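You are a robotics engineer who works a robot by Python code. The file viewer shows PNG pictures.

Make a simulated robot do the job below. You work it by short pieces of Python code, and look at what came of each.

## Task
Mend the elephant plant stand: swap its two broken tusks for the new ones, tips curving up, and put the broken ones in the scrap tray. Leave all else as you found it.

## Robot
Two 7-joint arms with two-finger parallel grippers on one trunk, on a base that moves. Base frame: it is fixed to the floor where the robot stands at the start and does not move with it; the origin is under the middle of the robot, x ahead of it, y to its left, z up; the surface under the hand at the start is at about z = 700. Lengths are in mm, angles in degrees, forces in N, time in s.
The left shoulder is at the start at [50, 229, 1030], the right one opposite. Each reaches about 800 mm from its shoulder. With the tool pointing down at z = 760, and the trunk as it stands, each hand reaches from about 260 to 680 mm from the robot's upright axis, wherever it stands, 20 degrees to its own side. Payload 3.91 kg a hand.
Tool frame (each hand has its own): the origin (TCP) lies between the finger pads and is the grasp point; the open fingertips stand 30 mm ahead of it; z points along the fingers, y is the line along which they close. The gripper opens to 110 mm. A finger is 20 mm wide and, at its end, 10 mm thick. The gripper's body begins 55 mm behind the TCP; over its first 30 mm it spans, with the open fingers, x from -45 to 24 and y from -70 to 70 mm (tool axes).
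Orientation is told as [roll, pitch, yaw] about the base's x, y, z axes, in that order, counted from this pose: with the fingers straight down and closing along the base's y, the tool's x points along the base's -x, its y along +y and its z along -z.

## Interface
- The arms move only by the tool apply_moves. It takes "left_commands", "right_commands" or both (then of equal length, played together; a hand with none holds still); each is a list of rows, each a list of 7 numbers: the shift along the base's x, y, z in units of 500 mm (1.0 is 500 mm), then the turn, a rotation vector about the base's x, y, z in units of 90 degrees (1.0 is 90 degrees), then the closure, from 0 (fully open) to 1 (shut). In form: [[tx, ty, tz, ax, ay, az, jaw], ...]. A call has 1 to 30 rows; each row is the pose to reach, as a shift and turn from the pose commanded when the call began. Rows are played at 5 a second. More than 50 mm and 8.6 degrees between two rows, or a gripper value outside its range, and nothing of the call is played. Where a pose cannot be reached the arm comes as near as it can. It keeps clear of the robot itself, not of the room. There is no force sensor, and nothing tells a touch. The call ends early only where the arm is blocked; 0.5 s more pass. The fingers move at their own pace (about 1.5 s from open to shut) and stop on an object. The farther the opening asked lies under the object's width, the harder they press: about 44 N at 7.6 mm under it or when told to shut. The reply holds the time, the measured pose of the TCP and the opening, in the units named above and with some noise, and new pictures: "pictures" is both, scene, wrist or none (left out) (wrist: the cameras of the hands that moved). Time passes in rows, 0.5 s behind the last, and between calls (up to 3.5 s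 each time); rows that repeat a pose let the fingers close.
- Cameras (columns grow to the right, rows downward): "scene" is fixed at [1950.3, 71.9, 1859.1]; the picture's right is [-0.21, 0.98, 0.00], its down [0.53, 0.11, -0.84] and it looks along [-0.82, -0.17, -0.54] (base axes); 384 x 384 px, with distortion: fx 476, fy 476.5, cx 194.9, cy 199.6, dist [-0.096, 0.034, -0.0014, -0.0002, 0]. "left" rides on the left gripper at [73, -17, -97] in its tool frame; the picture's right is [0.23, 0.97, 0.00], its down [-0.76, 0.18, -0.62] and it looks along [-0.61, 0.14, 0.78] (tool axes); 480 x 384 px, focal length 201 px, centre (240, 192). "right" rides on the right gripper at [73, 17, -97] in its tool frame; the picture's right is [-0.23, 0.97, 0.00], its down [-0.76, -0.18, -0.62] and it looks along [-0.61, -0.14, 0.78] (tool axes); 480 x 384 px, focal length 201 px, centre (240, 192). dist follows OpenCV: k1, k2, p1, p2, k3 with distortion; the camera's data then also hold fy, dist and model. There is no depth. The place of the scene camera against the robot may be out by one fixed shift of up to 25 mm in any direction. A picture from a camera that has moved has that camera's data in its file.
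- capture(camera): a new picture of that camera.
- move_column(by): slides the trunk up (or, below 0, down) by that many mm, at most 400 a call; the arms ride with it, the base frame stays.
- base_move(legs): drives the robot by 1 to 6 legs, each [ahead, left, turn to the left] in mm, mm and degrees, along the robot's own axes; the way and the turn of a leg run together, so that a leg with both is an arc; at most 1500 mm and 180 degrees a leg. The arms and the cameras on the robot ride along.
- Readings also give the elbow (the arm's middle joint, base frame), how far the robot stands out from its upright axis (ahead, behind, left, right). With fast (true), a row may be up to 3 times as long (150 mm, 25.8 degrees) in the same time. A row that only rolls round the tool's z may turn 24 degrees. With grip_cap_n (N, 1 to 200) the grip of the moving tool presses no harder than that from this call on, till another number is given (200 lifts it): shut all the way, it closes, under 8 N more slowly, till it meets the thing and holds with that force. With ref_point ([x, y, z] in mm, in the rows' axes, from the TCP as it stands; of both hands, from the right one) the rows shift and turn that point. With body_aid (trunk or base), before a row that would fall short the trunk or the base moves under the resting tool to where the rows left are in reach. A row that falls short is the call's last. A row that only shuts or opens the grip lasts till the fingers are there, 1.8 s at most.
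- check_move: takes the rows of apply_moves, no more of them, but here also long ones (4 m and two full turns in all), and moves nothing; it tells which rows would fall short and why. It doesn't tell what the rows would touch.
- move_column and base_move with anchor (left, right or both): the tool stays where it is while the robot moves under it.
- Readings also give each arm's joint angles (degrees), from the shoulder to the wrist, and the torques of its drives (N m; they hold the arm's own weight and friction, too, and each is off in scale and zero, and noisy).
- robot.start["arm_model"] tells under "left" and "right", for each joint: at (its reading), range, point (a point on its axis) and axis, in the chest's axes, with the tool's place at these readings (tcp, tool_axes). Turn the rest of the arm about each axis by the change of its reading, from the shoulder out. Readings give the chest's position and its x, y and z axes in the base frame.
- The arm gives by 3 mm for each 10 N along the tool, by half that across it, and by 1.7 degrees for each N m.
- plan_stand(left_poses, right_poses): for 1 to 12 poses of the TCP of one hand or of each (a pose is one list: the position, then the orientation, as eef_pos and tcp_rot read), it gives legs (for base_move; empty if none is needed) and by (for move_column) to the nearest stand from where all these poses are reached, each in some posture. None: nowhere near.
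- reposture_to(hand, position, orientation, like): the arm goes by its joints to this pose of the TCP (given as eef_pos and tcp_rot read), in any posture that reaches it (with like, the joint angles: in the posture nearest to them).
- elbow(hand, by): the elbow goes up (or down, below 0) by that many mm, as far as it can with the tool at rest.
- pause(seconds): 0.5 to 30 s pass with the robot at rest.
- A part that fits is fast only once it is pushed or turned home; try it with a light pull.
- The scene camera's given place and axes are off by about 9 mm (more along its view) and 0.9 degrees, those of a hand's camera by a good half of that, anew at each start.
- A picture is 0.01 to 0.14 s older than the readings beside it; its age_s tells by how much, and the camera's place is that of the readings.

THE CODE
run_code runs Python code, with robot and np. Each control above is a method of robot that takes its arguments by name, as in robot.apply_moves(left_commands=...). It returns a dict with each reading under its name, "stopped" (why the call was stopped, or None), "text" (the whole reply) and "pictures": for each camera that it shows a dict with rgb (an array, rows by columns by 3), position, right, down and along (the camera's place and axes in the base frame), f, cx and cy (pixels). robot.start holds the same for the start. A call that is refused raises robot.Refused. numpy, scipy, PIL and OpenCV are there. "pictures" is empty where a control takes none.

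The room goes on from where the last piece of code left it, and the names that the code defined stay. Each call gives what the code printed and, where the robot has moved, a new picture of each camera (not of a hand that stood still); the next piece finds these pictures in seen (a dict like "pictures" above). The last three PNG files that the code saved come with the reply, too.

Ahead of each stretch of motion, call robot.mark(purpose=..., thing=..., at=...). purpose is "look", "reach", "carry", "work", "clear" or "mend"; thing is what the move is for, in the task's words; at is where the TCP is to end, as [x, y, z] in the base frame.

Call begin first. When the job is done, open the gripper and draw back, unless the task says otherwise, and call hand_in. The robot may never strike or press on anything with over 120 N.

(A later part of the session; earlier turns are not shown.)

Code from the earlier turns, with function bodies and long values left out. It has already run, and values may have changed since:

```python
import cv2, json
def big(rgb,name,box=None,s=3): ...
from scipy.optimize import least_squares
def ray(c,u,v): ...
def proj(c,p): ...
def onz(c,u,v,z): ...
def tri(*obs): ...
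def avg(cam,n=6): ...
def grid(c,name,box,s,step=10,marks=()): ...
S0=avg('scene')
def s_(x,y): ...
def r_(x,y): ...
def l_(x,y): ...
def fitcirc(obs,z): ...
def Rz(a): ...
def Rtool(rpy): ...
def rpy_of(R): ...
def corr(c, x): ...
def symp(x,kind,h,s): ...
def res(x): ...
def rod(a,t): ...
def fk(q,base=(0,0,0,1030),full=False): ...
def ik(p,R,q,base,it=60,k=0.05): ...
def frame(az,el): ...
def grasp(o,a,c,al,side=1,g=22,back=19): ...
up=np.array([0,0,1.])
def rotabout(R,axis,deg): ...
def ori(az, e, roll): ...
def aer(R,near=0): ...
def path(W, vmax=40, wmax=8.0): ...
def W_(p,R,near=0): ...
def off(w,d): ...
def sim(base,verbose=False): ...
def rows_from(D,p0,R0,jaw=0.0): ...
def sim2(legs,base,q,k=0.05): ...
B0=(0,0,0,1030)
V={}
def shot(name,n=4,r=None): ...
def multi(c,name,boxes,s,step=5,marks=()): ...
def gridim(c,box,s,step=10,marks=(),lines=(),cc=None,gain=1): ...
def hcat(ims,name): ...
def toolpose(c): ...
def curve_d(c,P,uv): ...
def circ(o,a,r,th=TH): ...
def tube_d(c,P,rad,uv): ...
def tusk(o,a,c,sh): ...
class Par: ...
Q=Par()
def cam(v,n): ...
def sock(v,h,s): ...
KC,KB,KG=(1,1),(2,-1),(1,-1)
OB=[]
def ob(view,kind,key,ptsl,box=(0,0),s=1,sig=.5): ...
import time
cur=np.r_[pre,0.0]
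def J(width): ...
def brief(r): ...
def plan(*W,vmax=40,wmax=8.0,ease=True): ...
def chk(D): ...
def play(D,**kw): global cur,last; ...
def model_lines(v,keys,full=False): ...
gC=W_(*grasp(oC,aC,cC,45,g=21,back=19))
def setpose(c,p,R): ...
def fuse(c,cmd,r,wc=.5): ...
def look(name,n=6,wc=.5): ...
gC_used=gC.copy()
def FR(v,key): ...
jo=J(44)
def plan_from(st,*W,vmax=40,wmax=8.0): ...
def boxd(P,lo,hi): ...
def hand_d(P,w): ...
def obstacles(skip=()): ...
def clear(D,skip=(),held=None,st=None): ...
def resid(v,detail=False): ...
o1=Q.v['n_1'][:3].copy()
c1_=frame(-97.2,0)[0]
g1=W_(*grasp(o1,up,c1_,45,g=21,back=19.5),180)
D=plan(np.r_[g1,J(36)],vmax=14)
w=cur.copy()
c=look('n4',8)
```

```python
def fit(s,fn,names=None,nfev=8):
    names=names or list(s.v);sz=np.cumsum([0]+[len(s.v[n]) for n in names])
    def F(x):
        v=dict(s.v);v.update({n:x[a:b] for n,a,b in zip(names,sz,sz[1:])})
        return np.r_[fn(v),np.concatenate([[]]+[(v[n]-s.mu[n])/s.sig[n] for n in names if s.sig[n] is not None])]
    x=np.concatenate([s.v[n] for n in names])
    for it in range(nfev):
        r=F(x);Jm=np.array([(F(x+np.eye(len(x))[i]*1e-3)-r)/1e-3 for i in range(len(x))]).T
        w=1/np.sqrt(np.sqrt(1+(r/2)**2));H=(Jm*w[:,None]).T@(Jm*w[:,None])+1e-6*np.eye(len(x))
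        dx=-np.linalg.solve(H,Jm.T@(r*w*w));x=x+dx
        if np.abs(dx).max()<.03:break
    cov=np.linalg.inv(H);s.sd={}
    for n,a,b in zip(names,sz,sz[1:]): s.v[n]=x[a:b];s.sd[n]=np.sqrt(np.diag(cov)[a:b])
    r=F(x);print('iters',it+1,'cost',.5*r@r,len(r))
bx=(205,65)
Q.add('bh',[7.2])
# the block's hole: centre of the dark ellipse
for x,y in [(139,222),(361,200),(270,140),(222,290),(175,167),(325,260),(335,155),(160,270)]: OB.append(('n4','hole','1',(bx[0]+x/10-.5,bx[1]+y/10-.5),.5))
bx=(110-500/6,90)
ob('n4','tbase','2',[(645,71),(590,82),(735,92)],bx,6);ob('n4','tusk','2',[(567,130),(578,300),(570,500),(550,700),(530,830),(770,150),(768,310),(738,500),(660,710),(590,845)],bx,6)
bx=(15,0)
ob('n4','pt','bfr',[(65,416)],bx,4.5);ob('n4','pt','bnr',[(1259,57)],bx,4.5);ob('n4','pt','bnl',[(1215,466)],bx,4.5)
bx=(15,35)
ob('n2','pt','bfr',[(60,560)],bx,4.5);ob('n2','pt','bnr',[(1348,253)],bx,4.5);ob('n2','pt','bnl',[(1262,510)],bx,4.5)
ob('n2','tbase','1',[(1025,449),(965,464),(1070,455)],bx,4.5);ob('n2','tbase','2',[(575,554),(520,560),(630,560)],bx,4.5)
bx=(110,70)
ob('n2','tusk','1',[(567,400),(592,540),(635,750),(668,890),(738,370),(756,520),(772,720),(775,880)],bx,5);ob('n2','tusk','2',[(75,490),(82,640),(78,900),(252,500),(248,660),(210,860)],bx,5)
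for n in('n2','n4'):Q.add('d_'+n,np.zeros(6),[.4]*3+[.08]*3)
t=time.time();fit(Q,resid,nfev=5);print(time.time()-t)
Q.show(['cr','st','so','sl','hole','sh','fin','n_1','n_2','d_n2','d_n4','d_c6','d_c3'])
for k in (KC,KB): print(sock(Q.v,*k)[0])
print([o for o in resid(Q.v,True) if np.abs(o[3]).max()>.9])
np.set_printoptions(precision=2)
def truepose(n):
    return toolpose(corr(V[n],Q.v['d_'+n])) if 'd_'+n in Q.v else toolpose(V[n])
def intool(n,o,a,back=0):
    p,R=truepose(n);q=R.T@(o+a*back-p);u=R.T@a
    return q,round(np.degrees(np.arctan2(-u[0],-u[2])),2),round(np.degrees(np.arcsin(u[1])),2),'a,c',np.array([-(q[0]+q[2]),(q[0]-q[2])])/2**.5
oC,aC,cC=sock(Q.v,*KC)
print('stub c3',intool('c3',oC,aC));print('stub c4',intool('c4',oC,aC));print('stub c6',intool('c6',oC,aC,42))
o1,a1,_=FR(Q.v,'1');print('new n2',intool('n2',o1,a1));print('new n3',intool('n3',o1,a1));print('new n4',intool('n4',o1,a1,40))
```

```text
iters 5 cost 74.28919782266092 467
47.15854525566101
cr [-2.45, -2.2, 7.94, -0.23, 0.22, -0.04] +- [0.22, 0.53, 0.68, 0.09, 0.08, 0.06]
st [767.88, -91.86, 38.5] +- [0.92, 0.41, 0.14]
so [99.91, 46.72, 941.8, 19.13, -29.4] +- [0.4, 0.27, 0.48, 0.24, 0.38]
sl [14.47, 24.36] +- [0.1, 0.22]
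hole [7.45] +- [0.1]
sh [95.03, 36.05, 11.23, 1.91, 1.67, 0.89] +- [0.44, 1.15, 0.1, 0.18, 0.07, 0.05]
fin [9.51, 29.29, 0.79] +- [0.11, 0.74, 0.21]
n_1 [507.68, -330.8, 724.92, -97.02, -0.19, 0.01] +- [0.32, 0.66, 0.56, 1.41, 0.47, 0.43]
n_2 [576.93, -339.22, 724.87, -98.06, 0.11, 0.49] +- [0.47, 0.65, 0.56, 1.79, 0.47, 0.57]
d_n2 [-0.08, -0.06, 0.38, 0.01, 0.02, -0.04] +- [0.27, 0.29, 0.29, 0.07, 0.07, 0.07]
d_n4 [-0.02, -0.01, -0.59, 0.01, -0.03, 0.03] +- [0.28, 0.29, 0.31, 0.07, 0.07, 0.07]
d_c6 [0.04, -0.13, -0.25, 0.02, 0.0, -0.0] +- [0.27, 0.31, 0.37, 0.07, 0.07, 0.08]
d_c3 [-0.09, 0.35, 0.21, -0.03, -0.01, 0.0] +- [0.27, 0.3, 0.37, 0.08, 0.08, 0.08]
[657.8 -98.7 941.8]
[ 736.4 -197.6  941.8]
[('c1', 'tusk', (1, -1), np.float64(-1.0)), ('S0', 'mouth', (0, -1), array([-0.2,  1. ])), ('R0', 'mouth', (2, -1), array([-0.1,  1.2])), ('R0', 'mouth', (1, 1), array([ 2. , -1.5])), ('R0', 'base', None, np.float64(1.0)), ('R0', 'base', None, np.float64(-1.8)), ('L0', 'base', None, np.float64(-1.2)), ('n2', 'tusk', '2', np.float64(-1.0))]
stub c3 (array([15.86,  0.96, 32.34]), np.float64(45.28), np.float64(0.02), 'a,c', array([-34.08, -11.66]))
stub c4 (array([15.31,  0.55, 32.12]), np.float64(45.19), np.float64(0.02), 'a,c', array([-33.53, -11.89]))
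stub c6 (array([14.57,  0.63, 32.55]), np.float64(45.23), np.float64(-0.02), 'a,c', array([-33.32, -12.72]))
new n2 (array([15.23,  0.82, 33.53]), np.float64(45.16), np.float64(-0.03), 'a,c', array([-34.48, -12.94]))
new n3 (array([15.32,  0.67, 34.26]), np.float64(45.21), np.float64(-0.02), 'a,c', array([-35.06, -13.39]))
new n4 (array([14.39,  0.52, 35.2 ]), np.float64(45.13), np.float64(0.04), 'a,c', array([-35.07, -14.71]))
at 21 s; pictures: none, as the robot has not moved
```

```python
np.set_printoptions(precision=1)
at_=np.array([-1,0,-1])/2**.5;ct_=np.array([1,0,-1])/2**.5
ob_t=-34.8*at_-13.6*ct_
Ph,rh=tusk(ob_t,at_,ct_,Q.v['sh']);held=(np.vstack([ob_t-at_*12,Ph[::10]]),np.r_[7,rh[::10]])
insC=off(gC_used,1.2*aC+1.5*cC);insC=np.r_[insC,1];print(insC)
D=plan(np.r_[512,-335,845,76,43,168,1],np.r_[545,-230,895,38,30,85,1],off(insC,62*aC+[0,-10,0])+[0,0,0,3,1,6,0],off(insC,45*aC),off(insC,27*aC),vmax=30)
print(D);o=clear(D,skip=('new1','t1+1'),held=held);k=chk(D)
q=np.array(last['right_joint angles']);qs=[]
for w in D: q,e,el=ik(w[:3],ori(*w[3:6]),q,B0,it=6,k=.02);qs.append(np.r_[q,e])
print(np.array(qs)[::2].round(0))
```

```text
[621.  -96.8 936.6  -2.4  15.8  -0.    1. ]
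[[ 509.6 -339.6  828.9   79.    43.9  173.5    1. ]
 [ 513.7 -331.2  850.    73.9   42.4  164.     1. ]
 [ 518.1 -320.7  860.9   68.9   40.7  153.8    1. ]
 [ 522.3 -309.4  869.5   64.2   39.2  143.9    1. ]
 [ 526.4 -297.4  876.4   59.8   37.7  134.1    1. ]
 [ 530.4 -284.9  881.8   55.6   36.2  124.5    1. ]
 [ 534.1 -272.1  886.1   51.4   34.7  115.     1. ]
 [ 537.7 -259.2  889.5   47.3   33.3  105.7    1. ]
 [ 541.1 -246.2  892.2   43.2   31.8   96.4    1. ]
 [ 544.2 -233.3  894.5   39.1   30.4   87.3    1. ]
 [ 546.9 -220.4  896.3   34.9   28.9   78.3    1. ]
 [ 548.9 -207.   897.6   30.8   27.4   69.4    1. ]
 [ 550.4 -193.4  898.5   26.7   26.    60.7    1. ]
 [ 551.8 -179.5  899.1   22.6   24.5   52.     1. ]
 [ 553.2 -165.6  899.7   18.6   23.1   43.5    1. ]
 [ 555.  -151.7  900.4   14.6   21.7   35.     1. ]
 [ 557.3 -138.   901.4   10.6   20.2   26.7    1. ]
 [ 560.4 -124.6  902.9    6.7   18.9   18.5    1. ]
 [ 564.4 -111.5  904.9    2.7   17.5   10.3    1. ]
 [ 572.6  -98.8  909.3   -1.2   16.1    2.3    1. ]
 [ 597.5  -95.9  923.4   -2.4   15.8   -0.     1. ]]
clearance {'new2': (35, 0), 'held-new2': (49, 0), 'head': (52, 20), 'held-head': (31, 20), 'held-table': (56, 0)}
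every row is in reach
[[  59.   64.  -59.   77.  121.  -76.  -82.    0.]
 [  58.   67.  -55.   85.  120.  -67.  -89.    0.]
 [  56.   68.  -53.   93.  115.  -57.  -95.    0.]
 [  55.   69.  -52.  100.  106.  -47.  -99.    0.]
 [  55.   68.  -55.  107.   91.  -39.  -97.    0.]
 [  56.   65.  -57.  112.   67.  -36.  -89.    0.]
 [  56.   60.  -59.  117.   42.  -42.  -81.    0.]
 [  56.   53.  -61.  119.   23.  -52.  -81.    0.]
 [  59.   46.  -66.  119.   10.  -64.  -87.    0.]
 [  63.   37.  -73.  116.    2.  -75.  -95.    0.]
 [  69.   30.  -75.  107.    2.  -79. -102.    0.]]
at 21 s; pictures: scene
```

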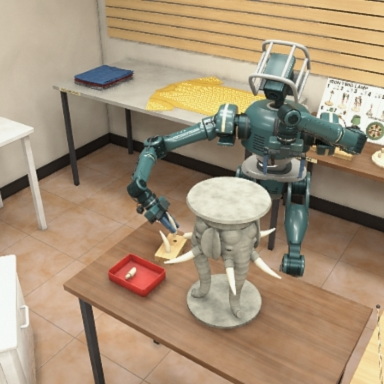

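```python
D=np.vstack([D[:-1],off(insC,41*aC),off(insC,31*aC),off(insC,27*aC)])
r=play(D)
c=look('i1',8)
oC,aC,cC=sock(Q.v,*KC)
L=[circ(oC,aC,Q.v['sl'][0]),circ(oC,aC,7.23),circ(oC-24.36*aC,aC,Q.v['sl'][0])]
hcat([gridim(c,(195,45,275,175),7,5,lines=L,cc=cam(Q.v,'i1')),gridim(c,(195,45,275,175),7,5,gain=1.2)],'a.png')
```

```text
t 26.3 stop None pos [597.2, -95.5, 924.3] rot [-0.8, 74.5, 176.7] w 20.3
 q [69.8, 30.2, -76.3, 107.1, 1.9, -79.0, -101.3] tq [9.2, 1.15, 10.14, 2.12, -0.72, 0.33, -0.08] elb [311.1, -367.5, 936.6] chest [-0.0, 0.7, 1030.3]
 err [-0.3  0.4  0.9] [ 0.2 -0.3 -0.1]
i1 cam-cmd [-1.5 -0.1  0.8] [ 0.1 -0.2 -0.2]
at 26 s; pictures: scene, right, a.png
```

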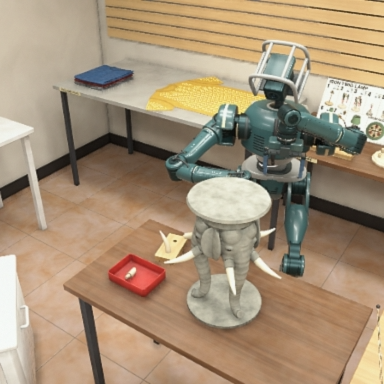

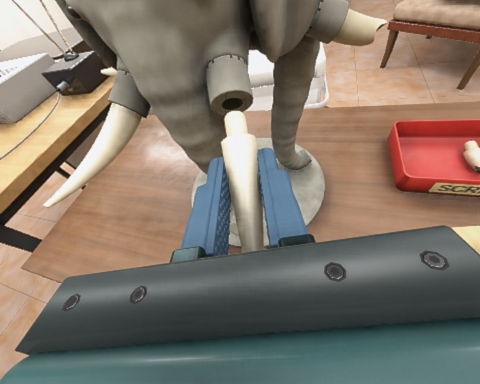

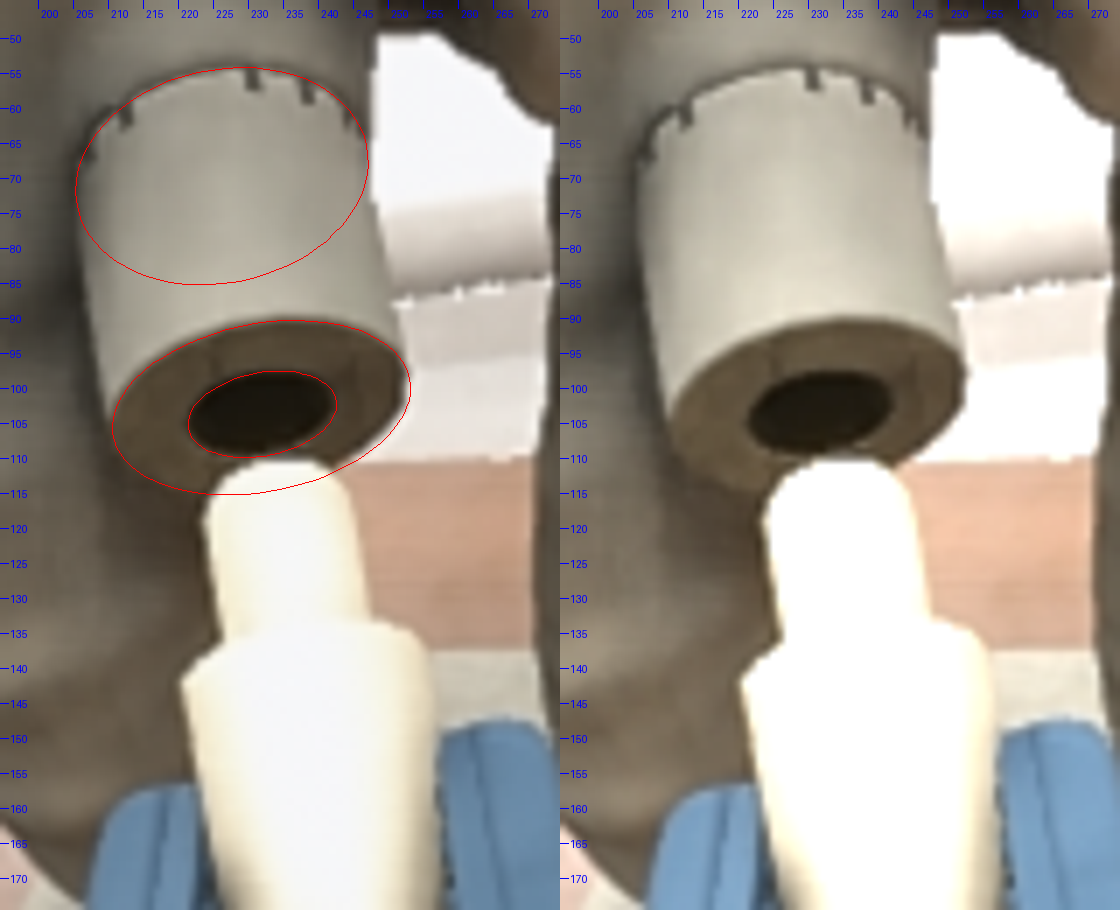

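```python
from scipy.ndimage import map_coordinates,gaussian_filter1d
def edge(c,p,n,span=3.,ch=None):
    t=np.linspace(-span,span,61);P=np.array(p)+np.outer(t,n)
    I=np.array([map_coordinates(c['rgb'][...,k].astype(float),[P[:,1],P[:,0]],order=3) for k in range(3)])
    g=np.linalg.norm(np.gradient(I,axis=1),axis=0) if ch is None else np.abs(np.gradient(I[ch]))
    i=np.argmax(g);m=np.abs(t-t[i])<1.2;w=np.maximum(g-0.4*g[i],0)*m
    return np.array(p)+(t*w).sum()/w.sum()*np.array(n)
np.set_printoptions(precision=2)
for n,dv in(('c6',0),('t1',0),('n4',-1.3),('i1',-1.5)):
    c=V[n];o=[]
    for rows_,xl,xr in((range(121,132),lambda y:223.5+(y-119)*.17,lambda y:244.5+(y-119)*.16),(range(144,149),lambda y:221+(y-144)*.2,lambda y:255.7+(y-144)*.1)):
        l=np.array([edge(c,(xl(y),y+dv),(1,0),2.5)[0] for y in rows_]);rr=np.array([edge(c,(xr(y),y+dv),(1,0),2.5)[0] for y in rows_])
        o+=[l.mean(),rr.mean(),(rr-l).mean()]
    o+=[np.mean([edge(c,(x,112+dv),(0,1))[1] for x in range(232,238)])]
    print(n,np.array(o))
def snap(n,curve,span=2.,sel=None,cc=None):
    c=V[n];q=proj(cc or cam(Q.v,n),curve);tn=np.gradient(q,axis=0);tn/=np.linalg.norm(tn,axis=1)[:,None];nr=np.c_[tn[:,1],-tn[:,0]]
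    return np.array([edge(c,p,m,span) for p,m in zip(q,nr) if sel is None or sel(p)])
def fitcircle(n,ptsl,a,rad,o0,cc=None):
    cc=cc or corr(V[n],Q.v['cr'])
    f=least_squares(lambda o:np.concatenate([[curve_d(cc,circ(o,a,rr,np.linspace(0,2*np.pi,145)),uv) for uv in P] for P,rr in zip(ptsl,rad)]),o0,loss='soft_l1',f_scale=.3);return f.x,np.std(f.fun)
for n in('c6','i1'):
    E=snap(n,circ(oC,aC,7.23)[:-1:2],sel=lambda p:n=='c6' or p[1]<107)
    ctr=proj(cam(Q.v,n),oC)
    E2=snap(n,circ(oC,aC,14.47)[:-1:2],sel=lambda p:p[1]<ctr[1]-(p[0]-ctr[0])*.15+1)
    o,sd=fitcircle(n,[E,E2],aC,[7.23,14.47],oC);p,R=toolpose(V[n]);q=R.T@(o-p)
    print(n,o-oC,sd,'tool y',q[1],'a,c',q@at_,q@ct_,'model',(R.T@(oC-p))@at_,(R.T@(oC-p))@ct_, 'axis',np.degrees(np.arcsin((R.T@aC)@ct_)))
```

```text
c6 [224.58 245.73  21.16 221.05 255.78  34.73 112.15]
t1 [224.77 245.47  20.7  221.42 256.25  34.83 112.34]
n4 [224.62 245.03  20.41 220.9  256.02  35.12 110.89]
i1 [224.53 246.09  21.56 220.86 256.06  35.2  110.36]
c6 [ 0.34  0.13 -0.44] 0.3795410564784594 tool y 0.610390015498254 a,c -75.51751138229517 -12.813323506266505 model -75.44170980663463 -12.270318380605419 axis -0.24907051226540175
i1 [ 0.8   0.21 -0.14] 0.2699741945390408 tool y 0.0032846127729361674 a,c -62.40856697300495 -14.62765836427434 model -61.79270295105066 -14.115106476545083 axis -0.0493030558537266
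at 26 s; pictures: none, as the robot has not moved
```

```python
np.set_printoptions(precision=1)
insC2=off(insC,-0.7*cC+[0,.5,0])
robot.mark(purpose='work',thing='first new tusk: push it home in the socket',at=[float(v) for v in insC2[:3]])
D=np.array([off(insC2,d*aC) for d in(23,19.5,16,12.5,9)])
r=play(D)
c=look('i2',8)
hcat([gridim(V[n],(195,65,275,195),6,5,lines=L if n!='x' else (),cc=cam(Q.v,n)) for n in('i2','c5')],'a.png')
```

```text
t 27.9 stop None pos [614.0, -95.2, 930.9] rot [-0.9, 74.1, 176.6] w 20.3
 q [71.1, 29.2, -75.6, 103.6, 3.5, -76.8, -102.6] tq [10.14, -0.07, 10.88, 1.98, -0.94, 0.26, -0.1] elb [315.7, -361.4, 944.5] chest [0.2, 0.7, 1030.3]
 err [ 0.4  0.8 -0.7] [ 0.3  0.1 -0.1]
i2 cam-cmd [-1.4  0.2 -0. ] [ 0.2 -0.  -0.2]
at 28 s; pictures: scene, right, a.png
```

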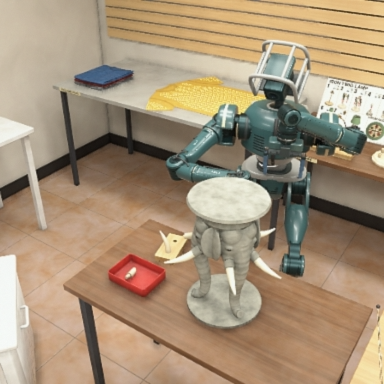

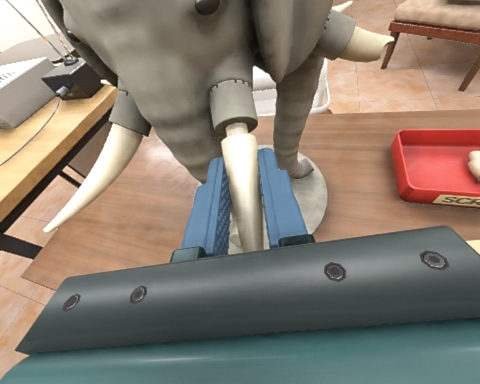

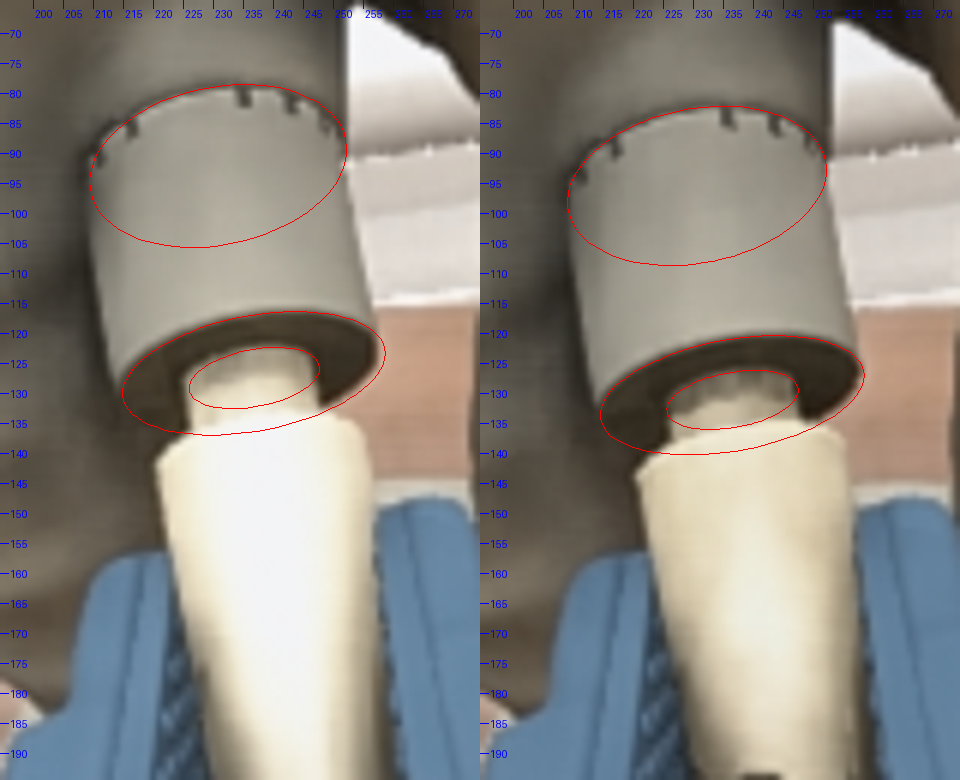

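```python
D=np.array([off(insC2,d*aC) for d in(6,3,1,-.7,-2)])
r=play(D)
c=look('i3',8)
hcat([gridim(V[n],(195,75,275,205),6,5) for n in('i3','c4')],'a.png')
S3=avg('scene')
def shift(A,B,box):
    a=cv2.cvtColor(A['rgb'],cv2.COLOR_RGB2GRAY).astype(np.float32);b=cv2.cvtColor(B['rgb'],cv2.COLOR_RGB2GRAY).astype(np.float32)
    x0,y0,x1,y1=box;Wm=np.eye(2,3,dtype=np.float32)
    cc,Wm=cv2.findTransformECC(a[y0:y1,x0:x1],b[y0:y1,x0:x1],Wm,cv2.MOTION_TRANSLATION,(3,50,1e-5),None,1);return np.round(Wm[:,2],2).tolist(),round(cc,3)
print('stand shift px',shift(S0,S3,(185,200,285,335)))
```

```text
t 29.1 stop None pos [621.6, -96.6, 935.8] rot [0.0, 74.2, 177.7] w 20.3
 q [71.8, 28.9, -75.4, 101.9, 4.3, -75.4, -103.5] tq [11.59, 0.1, 12.5, 1.7, -1.44, 1.16, -0.07] elb [320.4, -363.4, 945.0] chest [0.1, 0.5, 1030.3]
 err [-1.5 -0.2 -1.2] [0.  0.  0.1]
i3 cam-cmd [-1.6 -0.9 -2.3] [-0.   0.1  0.2]
stand shift px ([-0.009999999776482582, -0.009999999776482582], 0.997)
at 29 s; pictures: scene, right, a.png
```

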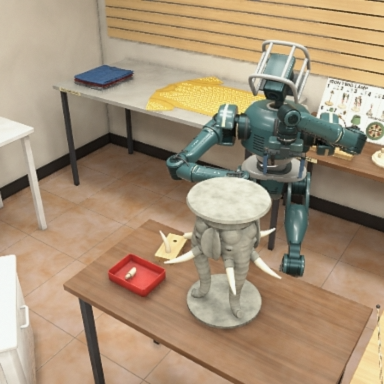

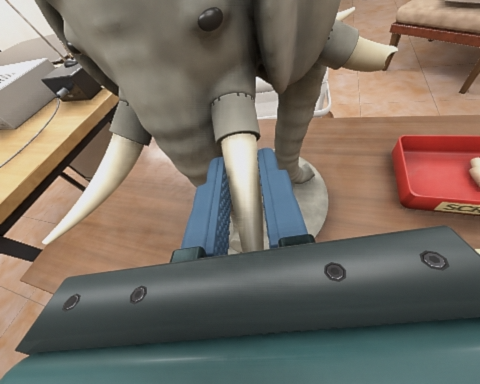

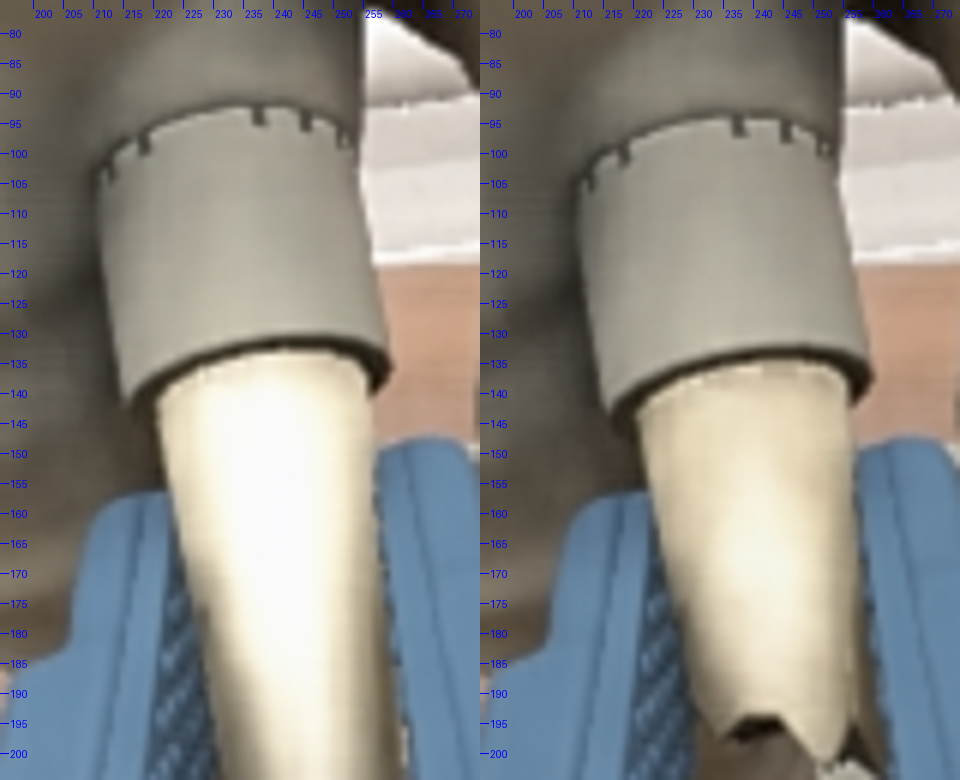

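```python
def force(r,tq0,base=B0,pt=None):
    q=np.array(r['right_joint angles']);p,R,Jp,A=fk(q,base,True);pt=p+R@ob_t
    Jm=np.cross(A,pt-Jp)/1000;sg=np.array([.4,.4,.4,.25,.08,.08,.04])
    return np.linalg.lstsq(Jm/sg[:,None],(np.array(r['right_joint torques'])-tq0)/sg,rcond=None)[0]
tq0=np.array([9.6,.4,10.3,1.7,-.8,.3,-.08])
F=force(last,tq0);print('push',F,F@aC,F@cC)
r=play(np.array([off(insC2,d*aC) for d in(-.3,1.2)]))
F=force(last,tq0);print('pull',F,F@aC,F@cC)
c=look('i4',8)
hcat([gridim(V[n],(205,110,270,165),8,5) for n in('i3','i4')],'a.png')
print(shift(V['i3'],V['i4'],(205,80,262,126)),shift(V['i3'],V['i4'],(218,134,258,150)))
```

```text
push [5.3 2.5 2.9] -5.931501717600627 -0.02996319968528717
t 29.6 stop None pos [621.6, -96.8, 935.7] rot [0.5, 74.2, 178.5] w 20.3
 q [71.8, 29.1, -75.4, 102.0, 4.4, -75.2, -103.6] tq [10.21, 0.12, 11.41, 2.91, -1.1, 0.5, 0.17] elb [317.5, -364.4, 948.1] chest [0.4, 0.6, 1030.4]
 err [ 1.3 -0.5  0.3] [-0.1  0.   0.4]
pull [-3.1  0.2  2.2] 1.6123745413510582 3.426348062918426
i4 cam-cmd [ 1.2 -1.2 -0.8] [-0.2  0.1  0.4]
([0.12999999523162842, -0.10000000149011612], 0.994) ([-0.0, -0.03999999910593033], 0.999)
at 30 s; pictures: scene, a.png
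```

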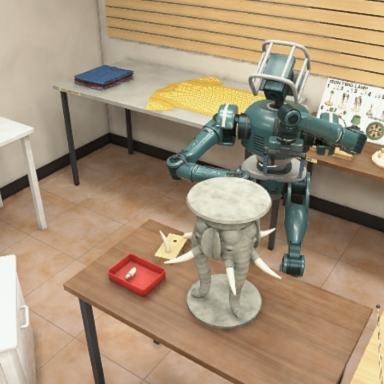

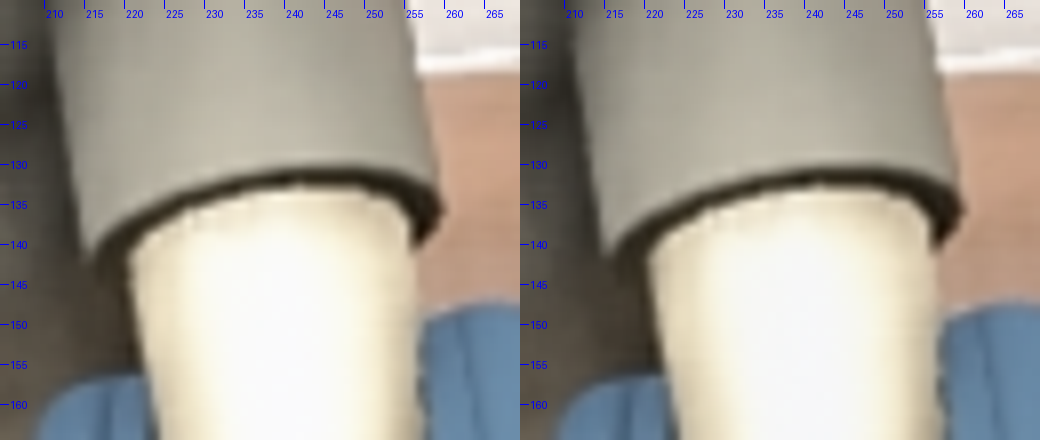

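```python
STUB={KB}
obstacles0=obstacles
LEFT=np.array([478,50.5,1080.]);LYAW=0
def obstacles(skip=()):
    O=obstacles0(tuple(skip)+GONE)
    P=np.array([[x,y,z] for x in(-10,10) for y in(-68,-55,55,68) for z in(-30,0,30,55)]+[[x,y,55] for x in(-24,45) for y in(-70,0,70)],float)
    O['left']=(LEFT+P@Rz(LYAW).T,0);return O
GONE=('new1',)
B1=(110,-30,10,1030)
oB,aB,cB=sock(Q.v,*KB)
gB=W_(*grasp(oB,aB,cB,45,g=21,back=19));print(gB)
P1=np.array([688,-325,970,68,22,0.])
def before(w,b): return np.r_[Rz(-b[2])@(w[:3]-[b[0],b[1],0]),w[3]-b[2],w[4:]]
Pb=before(P1,B1);print(Pb)
rel=np.r_[off(insC2,0.5*aC)[:6],jo];zC=ori(*rel[3:6])[:,2]
D=plan_from(rel,off(rel,-30*zC+[0,0,3]),off(rel,-64*zC+[0,-4,8]),np.r_[535,-190,965,14,19,0,jo],np.r_[Pb,jo],vmax=32)
print(D);clear(D,st=rel);chk(D)
q=np.array(last['right_joint angles']);qs=[]
for w in D: q,e,el=ik(w[:3],ori(*w[3:6]),q,B0,it=6,k=.02);qs.append(np.r_[q,e])
print(np.array(qs).round(0))
```

```text
[ 729.7 -233.5  936.6   79.4   15.6    0. ]
[ 518.  -390.9  970.    58.    22.     0. ]
[[ 592.5  -95.1  946.8   -2.4   15.8   -0.     0.6]
 [ 564.8  -96.8  959.3   -2.4   15.8   -0.     0.6]
 [ 547.3 -118.3  963.2    0.8   16.5   -0.     0.6]
 [ 540.9 -148.2  964.     6.2   17.7   -0.     0.6]
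 [ 536.6 -178.3  964.7   11.8   18.7   -0.     0.6]
 [ 532.5 -208.6  965.6   17.6   19.4    0.     0.6]
 [ 528.6 -238.8  966.5   23.7   20.1    0.     0.6]
 [ 525.1 -269.1  967.4   30.1   20.6    0.     0.6]
 [ 522.2 -299.5  968.2   36.7   21.2    0.     0.6]
 [ 519.9 -329.9  968.9   43.5   21.6    0.     0.6]
 [ 518.5 -360.4  969.5   50.6   21.9    0.     0.6]
 [ 518.  -390.9  970.    58.    22.     0.     0.6]]
clearance {'t1-1': (60, 0), 't1+1': (10, 0), 'head': (32, 0), 'left': (15, 1)}
right hand would fall short: row 9, 10, 11, 12 (row 9: joint 7 at its end (1 is at the shoulder); short by 19.0 mm and 4.0 degrees; another posture of the arm reaches the last pose; with body_aid the robot looks for a place from which the rows are in reach)
[[  72.   30.  -75.  109.    5.  -81. -103.    0.]
 [  73.   32.  -74.  115.    6.  -86. -103.    0.]
 [  72.   39.  -73.  121.   10.  -83. -105.    0.]
 [  72.   48.  -71.  125.   15.  -73. -108.    0.]
 [  72.   57.  -70.  126.   22.  -61. -112.    0.]
 [  72.   66.  -70.  126.   31.  -48. -120.    0.]
 [  74.   74.  -72.  123.   44.  -35. -133.    0.]
 [  79.   80.  -77.  119.   70.  -25. -159.    0.]
 [  77.   83.  -75.  112.  106.  -25. -172.   26.]
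 [  69.   83.  -66.  105.  130.  -33. -172.   57.]
 [  60.   82.  -56.   96.  141.  -45. -172.   75.]
 [  53.   77.  -44.   84.  143.  -60. -172.   84.]]
at 30 s; pictures: scene
```

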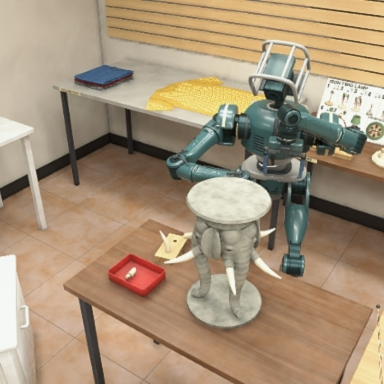

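```python
D1=plan_from(rel,off(rel,-30*zC+[0,0,3]),off(rel,-62*zC+[0,-6,7]),np.r_[548,-135,960,3,16.5,0,jo],vmax=27)
print(D1);clear(D1,st=rel);chk(D1)
q=np.array(last['right_joint angles'])
for w in D1: q,e,el=ik(w[:3],ori(*w[3:6]),q,B0,it=6,k=.02)
print(q)
for seed in([80,80,-85,80,-25,60,-85],[70,75,-70,80,-35,60,-75]):
    qb,e,el=ik(Pb[:3],ori(*Pb[3:6]),seed,B0,k=.02);print('qb',qb,e,el)
    DD=[]
    for s in np.linspace(0,1,9):
        p,R=fk(q+(qb-q)*s,B0);DD.append(np.r_[W_(p,R),jo])
    DD=np.array(DD);print(DD.round(0));clear(DD[1:],st=DD[0])
    trB=np.array([735,-385,739,50,52,0.])
    o2=Q.v['n_2'][:3];g2=W_(*grasp(o2,up,frame(-97.2,0)[0],45,g=21,back=19.5),180)
    sim2([('toB',[P1,gB]),('tray',[gB,off(gB,50*aB),off(trB,[0,0,50]),trB]),('b2',[trB,off(trB,[0,0,60]),np.r_[640,-440,860,68,50,80],off(g2,[0,-70,70]),g2]),('B',[g2,off(g2,[0,0,70]),np.r_[660,-380,900,80,30,70],off(gB,60*aB),gB,off(gB,[-15,-90,25])])],B1,qb,k=.02)
```

```text
[[ 596.8  -95.1  945.1   -2.4   15.8   -0.     0.6]
 [ 573.2  -96.8  955.6   -2.4   15.8   -0.     0.6]
 [ 553.5 -109.8  959.9   -1.1   15.9   -0.     0.6]
 [ 548.  -135.   960.     3.    16.5   -0.     0.6]]
clearance {'t1-1': (59, 0), 't1+1': (10, 0), 'head': (32, 0), 'left': (17, 1)}
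every row is in reach
[  71.7   43.2  -72.7  122.8   10.8  -77.8 -105.4]
qb [ 84.1  79.7 -80.9  81.8 -29.1  60.2 -72.6] 1.4313337582985217e-05 [ 124.6 -530.5 1025.5]
[[ 548. -135.  960.    3.   17.    0.    1.]
 [ 582. -148.  986.    9.    8.    3.    1.]
 [ 604. -167. 1009.   16.    1.    3.    1.]
 [ 616. -189. 1025.   23.   -3.    1.    1.]
 [ 617. -217. 1031.   31.   -4.   -2.    1.]
 [ 608. -250. 1027.   39.   -1.   -5.    1.]
 [ 589. -290. 1013.   46.    4.   -7.    1.]
 [ 560. -337.  993.   52.   13.   -5.    1.]
 [ 518. -391.  970.   58.   22.   -0.    1.]]
clearance {'t1+1': (25, 0), 'head': (36, 1), 'left': (60, 0)}
  toB 3 err 0.0 jump 7 margin [ 88.  73.  66.  65. 138.  52.  88.] end [ 78.  62. -80.  69. -21.  63. -84.] [ 403. -479. 1001.]
  tray 9 err 0.0 jump 9 margin [ 88.  75.  53.  61. 107.  46.  81.] end [ 74.  67. -94.  66. -53.  45. -61.] [ 378. -498.  990.]
  b2 24 err 0.0 jump 7 margin [ 83.  55.  50.  52. 105.  39.  84.] end [ 73.  86. -97.  92. -41.  57.  88.] [ 290. -544. 1016.]
  B 29 err 0.0 jump 9 margin [ 88.  57.  53.  48. 118.  36.  73.] end [ 74.  67. -68.  61. -26.  78. -83.] [ 381. -497.  999.]
qb [ 72.5  79.1 -66.8  81.8 -32.8  61.4 -70.4] 1.857692126689224e-05 [ 125.4 -529.9 1014.5]
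[[ 548. -135.  960.    3.   17.    0.    1.]
 [ 582. -150.  987.    9.    8.    4.    1.]
 [ 605. -170. 1012.   15.   -0.    5.    1.]
 [ 616. -194. 1029.   23.   -5.    3.    1.]
 [ 616. -221. 1036.   31.   -6.   -0.    1.]
 [ 607. -253. 1031.   39.   -4.   -4.    1.]
 [ 588. -292. 1016.   46.    3.   -6.    1.]
 [ 559. -338.  994.   52.   12.   -5.    1.]
 [ 518. -391.  970.   58.   22.   -0.    1.]]
clearance {'t1+1': (26, 0), 'head': (36, 1)}
  toB 3 err 0.0 jump 7 margin [ 98.  73.  80.  65. 133.  50.  92.] end [ 70.  61. -67.  69. -29.  65. -80.] [ 402. -477.  981.]
  tray 9 err 0.0 jump 8 margin [ 97.  75.  65.  61. 102.  44.  84.] end [ 66.  67. -82.  66. -60.  48. -58.] [ 373. -498.  976.]
  b2 24 err 0.0 jump 7 margin [ 93.  55.  59.  52. 100.  39.  83.] end [ 65.  86. -88.  92. -42.  57.  89.] [ 289. -544. 1014.]
  B 29 err 0.0 jump 9 margin [ 96.  57.  62.  48. 118.  35.  74.] end [ 70.  66. -61.  61. -29.  79. -82.] [ 381. -495.  990.]
at 30 s; pictures: scene
```

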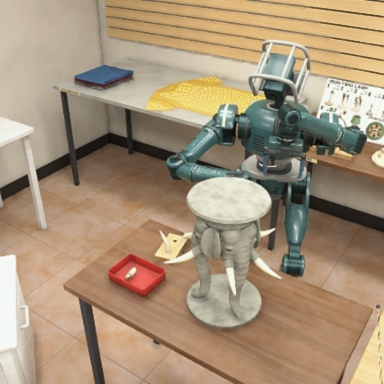

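```python
D1=plan_from(rel,off(rel,-30*zC+[0,0,3]),off(rel,-62*zC+[0,-6,7]),np.r_[545,-140,960,2,16.5,0,jo],np.r_[535,-195,960,7,17,0,jo],vmax=27)
clear(D1,st=rel);k=chk(D1)
if 'every row' in k['text']:
    robot.mark(purpose='clear',thing='first new tusk, fitted',at=[float(v) for v in D1[-1][:3]])
    play(np.vstack([rel,rel,rel,D1]))
    c=look('k1',8)
    gridim(c,(60,20,360,240),4,10,lines=model_lines(Q.v,[KC,KG,KB]),cc=cam(Q.v,'k1')).save('a.png')
```

```text
clearance {'t1-1': (58, 0), 't1+1': (10, 0), 'head': (32, 0), 'left': (18, 2)}
every row is in reach
t 32.5 stop None pos [535.2, -194.4, 959.1] rot [-0.3, 73.1, -173.1] w 43.9
 q [69.0, 58.4, -69.4, 127.7, 16.5, -64.2, -108.6] tq [7.0, 1.44, 8.77, 0.83, -0.7, 0.25, -0.03] elb [218.5, -481.1, 970.2] chest [-0.0, 0.8, 1030.3]
 err [ 0.2  0.6 -0.9] [ 0.1 -0.1  0.2]
k1 cam-cmd [-1.2  0.6  0.4] [ 0.  -0.1  0.2]
at 33 s; pictures: scene, right, a.png
```

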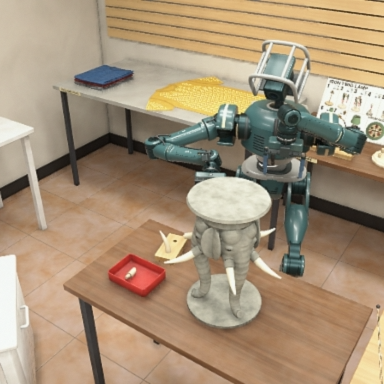

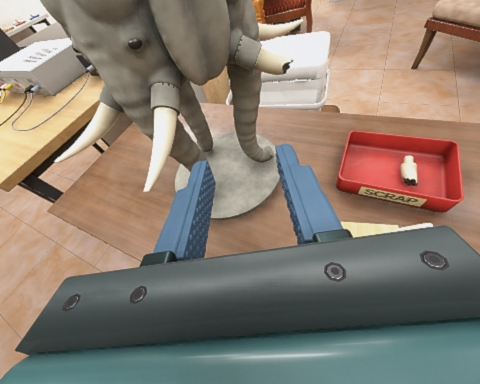

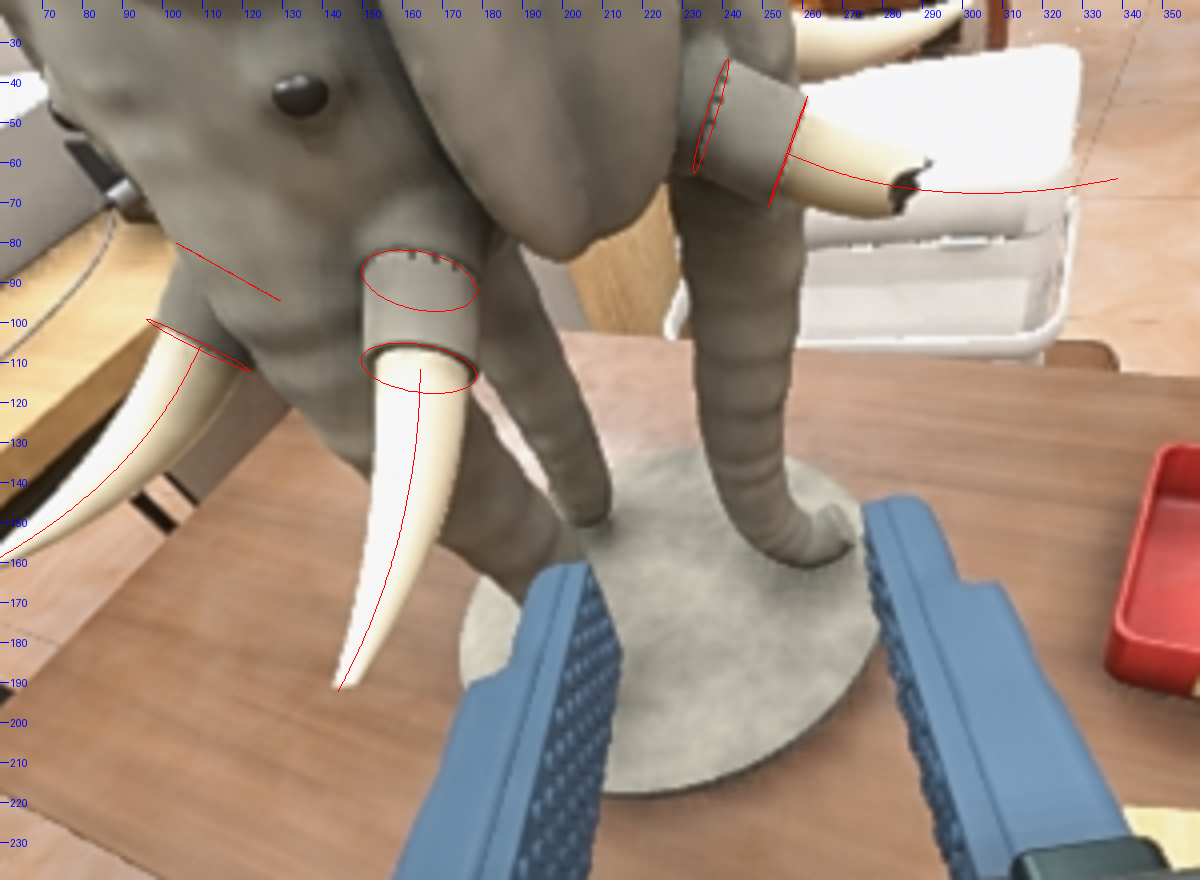

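```python
q=np.array(last['right_joint angles'])
qb,e,el=ik(Pb[:3],ori(*Pb[3:6]),[72,79,-67,82,-33,61,-70],B0,k=.02)
DD=np.array([np.r_[W_(*fk(q+(qb-q)*s,B0)),jo] for s in np.linspace(0,1,9)]);o=clear(DD[1:],st=DD[0])
def after(w,b): return np.r_[Rz(b[2])@w[:3]+[b[0],b[1],0],w[3]+b[2],w[4:]]
DD=np.array([np.r_[after(Pb,np.array(B1[:3])*s),jo] for s in np.linspace(0,1,6)]);o2=clear(DD[1:],st=DD[0])
if min([v[0] for v in o.values()]+[v[0] for v in o2.values()]+[99])>25:
    robot.mark(purpose='reach',thing='second broken tusk',at=[float(v) for v in gB[:3]])
    r=robot.reposture_to(hand='right',position=[float(v) for v in Pb[:3]],orientation=[float(v) for v in rpy_of(ori(*Pb[3:]))],like=[float(v) for v in qb]);brief(r)
    if not r['stopped']:
        # an arc whose chord is (110,-30) after a turn of 10 degrees
        v=Rz(-5)@np.array([110,-30,0.])
        r=robot.base_move(legs=[[float(v[0]),float(v[1]),10.]]);print(r['text']);last=r
```

```text
clearance {}
clearance {}
t 36.0 stop None pos [518.1, -391.6, 970.5] rot [0.3, 68.1, -121.6] w 43.9
 q [75.2, 79.2, -69.5, 81.6, -32.2, 61.5, -70.5] tq [5.41, 2.43, 10.28, 0.22, 0.72, -0.48, -0.12] elb [124.7, -529.9, 1016.6] chest [-0.7, 0.3, 1026.8]
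time_s: 37.4
left_eef_pos: [572.1, 102.5, 1080.2]
left_tcp_rot: [0.0, -0.1, 10.1]
left_grip_width: 110.1
left_joint angles: [110.1, 13.0, -73.9, 69.7, -77.3, 115.5, -117.6]
left_joint torques: [13.49, 1.03, 5.23, -0.91, -0.11, -0.05, 0.0]
left_elbow: [392.0, 307.9, 1135.0]
right_eef_pos: [689.9, -324.7, 969.1]
right_tcp_rot: [0.4, 68.0, -111.4]
right_grip_width: 43.9
right_joint angles: [75.2, 79.2, -69.5, 81.6, -32.1, 61.5, -70.6]
right_joint torques: [5.55, 2.58, 10.05, 0.63, 0.65, -0.48, -0.05]
right_elbow: [325.5, -530.5, 1014.8]
trunk travel left (down, up): [-246.0, 257.0]
robot x, y, heading: [108.9, -29.9, 10.0]
stands out: [562.0, 295.0, 350.0, 597.0]
chest position: [110.9, -28.9, 1026.6]
chest axes: [[0.9846, 0.1751, -0.0003], [-0.1751, 0.9846, 0.0], [0.0003, 0.0001, 1.0]]
at 37 s; pictures: scene, right, left
```

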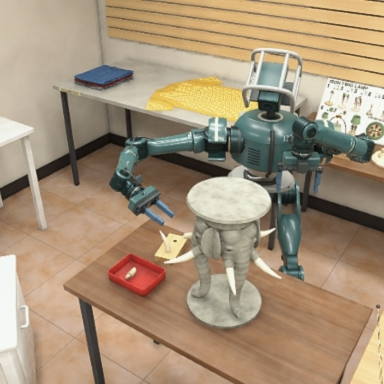

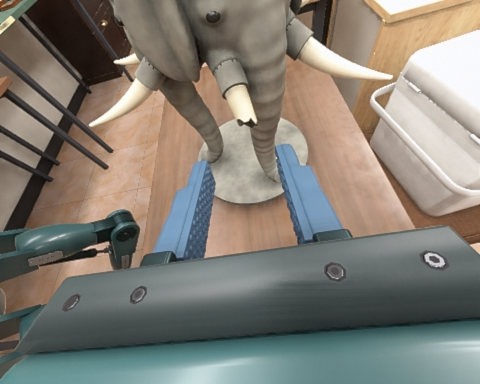

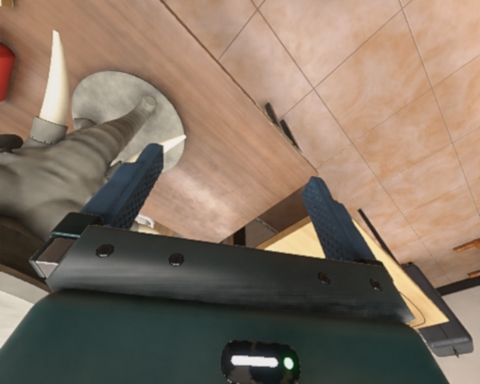

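```python
LEFT=np.array([572,102.5,1080.]);LYAW=10
c=shot('b1',8);p,R=toolpose(c);print(p,aer(R),toolpose(seen['right'])[0],aer(Rtool(last['right_tcp_rot'])))
cur=np.r_[P1,jo];cur[:3]=np.mean([P1[:3],p,last['right_eef_pos']],0);cur[3]=68.1;print(cur)
fuse(c,cur,last)
KG2=(2,1)
gridim(c,(80,10,400,210),4,10,lines=model_lines(Q.v,[KC,KG2,KB]),cc=cam(Q.v,'b1')).save('a.png')
gridim(c,(205,50,270,135),10,5).save('b.png')
```

```text
[ 690.  -324.5  970.3] [np.float64(68.17591642779273), np.float64(21.79579826810288), np.float64(-0.2500152942637895)] [ 690.  -324.5  970.3] [np.float64(68.16858724701952), np.float64(21.999435876380822), np.float64(-0.1616087489764481)]
[ 689.3 -324.7  969.8   68.1   22.     0.     0.6]
at 37 s; pictures: a.png, b.png
```

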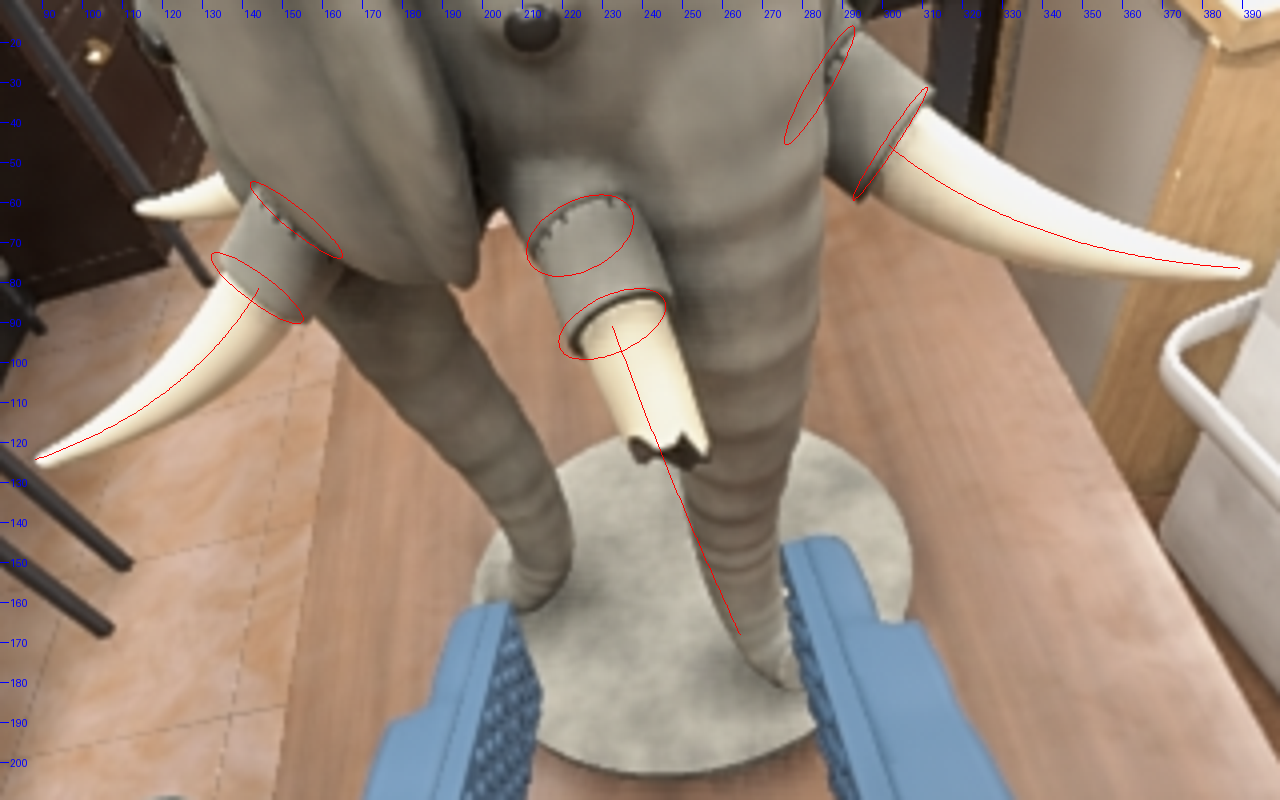

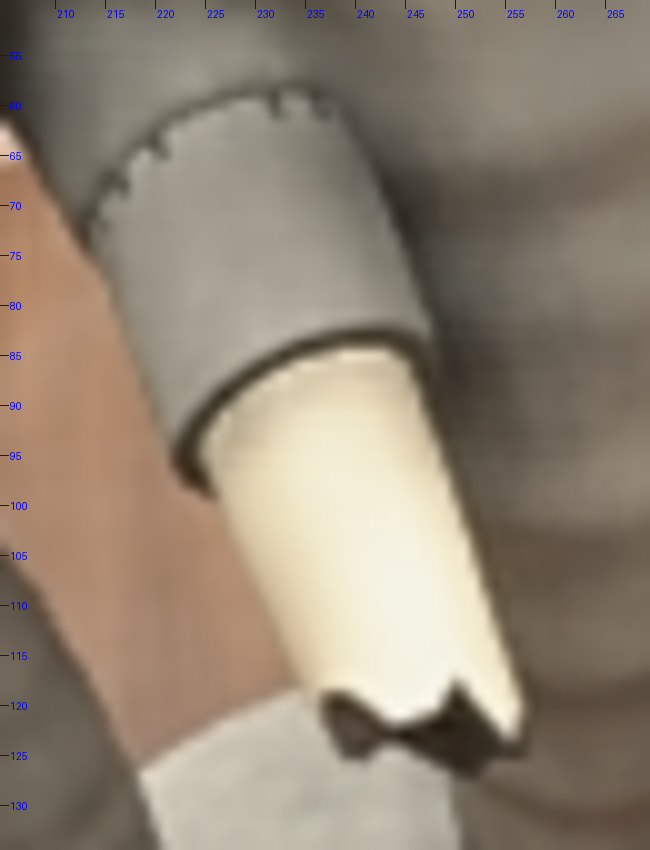

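```python
bx=(205,50)
ob('b1','sleeve',KB,[(112,300),(165,430),(360,140),(425,310)],bx,10);ob('b1','rim',KB,[(350,328),(250,355),(190,420),(410,335)],bx,10);ob('b1','rear',KB,[(270,89),(180,115),(110,185)],bx,10)
ob('b1','tusk',KB,[(220,510),(290,660),(425,390),(480,560),(520,680)],bx,10)
bx=(80,10)
ob('b1','tip',KG2,[(1247,268)],bx,4,.8);ob('b1','tusk',KG2,[(960,133),(1080,203),(1180,243),(920,228),(1040,266),(1160,279)],bx,4,.7);ob('b1','rim',KG2,[(925,105),(895,150),(868,190)],bx,4,.7);ob('b1','sleeve',KG2,[(880,47),(925,82)],bx,4,.7)
ob('b1','sleeve',KC,[(240,215),(218,252)],bx,4,.7);ob('b1','tip',KG,[(139,208)],bx,4,.8)
ob('b1','base',None,[(475,580),(570,748),(670,774),(780,750),(912,570),(860,470),(590,443)],bx,4,.8)
bx=(60,20)
ob('k1','sleeve',KB,[(740,63),(800,93),(705,180),(760,206)],bx,4,.6);ob('k1','rim',KB,[(803,110),(775,195)],bx,4,.6);ob('k1','sleeve',KC,[(363,290),(363,350),(477,300),(477,360)],bx,4,.6);ob('k1','rim',KC,[(410,343)],bx,4,.6)
for n in('b1','k1'):Q.add('d_'+n,np.zeros(6),[.7]*3+[.12]*3)
t=time.time();fit(Q,resid,nfev=4);print(time.time()-t)
Q.show(['cr','st','so','sl','sh','n_2','d_b1','d_k1'])
for k in (KC,KB): print(sock(Q.v,*k)[0])
print([o for o in resid(Q.v,True) if np.abs(o[3]).max()>.9])
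oB,aB,cB=sock(Q.v,*KB)
gB=W_(*grasp(oB,aB,cB,45,g=21,back=19));print(gB)
print(truepose('b1')[0],cur)
```

```text
iters 4 cost 94.63712191909927 530
44.31267285346985
cr [-2.64, -2.16, 8.02, -0.19, 0.29, -0.08] +- [0.2, 0.51, 0.67, 0.08, 0.07, 0.06]
st [768.82, -91.51, 38.76] +- [0.66, 0.37, 0.11]
so [100.31, 46.52, 941.36, 19.03, -29.38] +- [0.32, 0.22, 0.43, 0.21, 0.35]
sl [14.52, 24.46] +- [0.09, 0.19]
sh [95.14, 36.32, 11.28, 1.9, 1.66, 0.89] +- [0.39, 1.06, 0.09, 0.18, 0.07, 0.05]
n_2 [577.14, -339.02, 724.76, -98.31, -0.02, 0.49] +- [0.47, 0.63, 0.52, 1.73, 0.46, 0.56]
d_b1 [-1.01, -0.01, -0.47, 0.01, 0.01, 0.03] +- [0.62, 0.49, 0.52, 0.09, 0.1, 0.1]
d_k1 [-0.0, -0.07, -0.14, 0.03, 0.0, -0.01] +- [0.51, 0.53, 0.61, 0.1, 0.1, 0.11]
[658.5 -98.5 941.4]
[ 738.1 -197.7  941.4]
[('S0', 'mouth', (0, -1), array([-0.1,  1.2])), ('R0', 'mouth', (2, -1), array([-0.3,  1.5])), ('R0', 'mouth', (1, 1), array([ 1.9, -1.3])), ('R0', 'base', None, np.float64(1.2)), ('R0', 'base', None, np.float64(-1.9)), ('L0', 'base', None, np.float64(-1.4)), ('n2', 'tusk', '2', np.float64(-1.0)), ('b1', 'rim', (2, 1), np.float64(-1.1)), ('b1', 'base', None, np.float64(-1.8)), ('b1', 'base', None, np.float64(-1.4)), ('b1', 'base', None, np.float64(1.4))]
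[ 731.6 -233.7  936.2   79.7   15.6    0. ]
[ 688.8 -324.4  970.4] [ 689.3 -324.7  969.8   68.1   22.     0.     0.6]
at 37 s; pictures: none, as the robot has not moved
```

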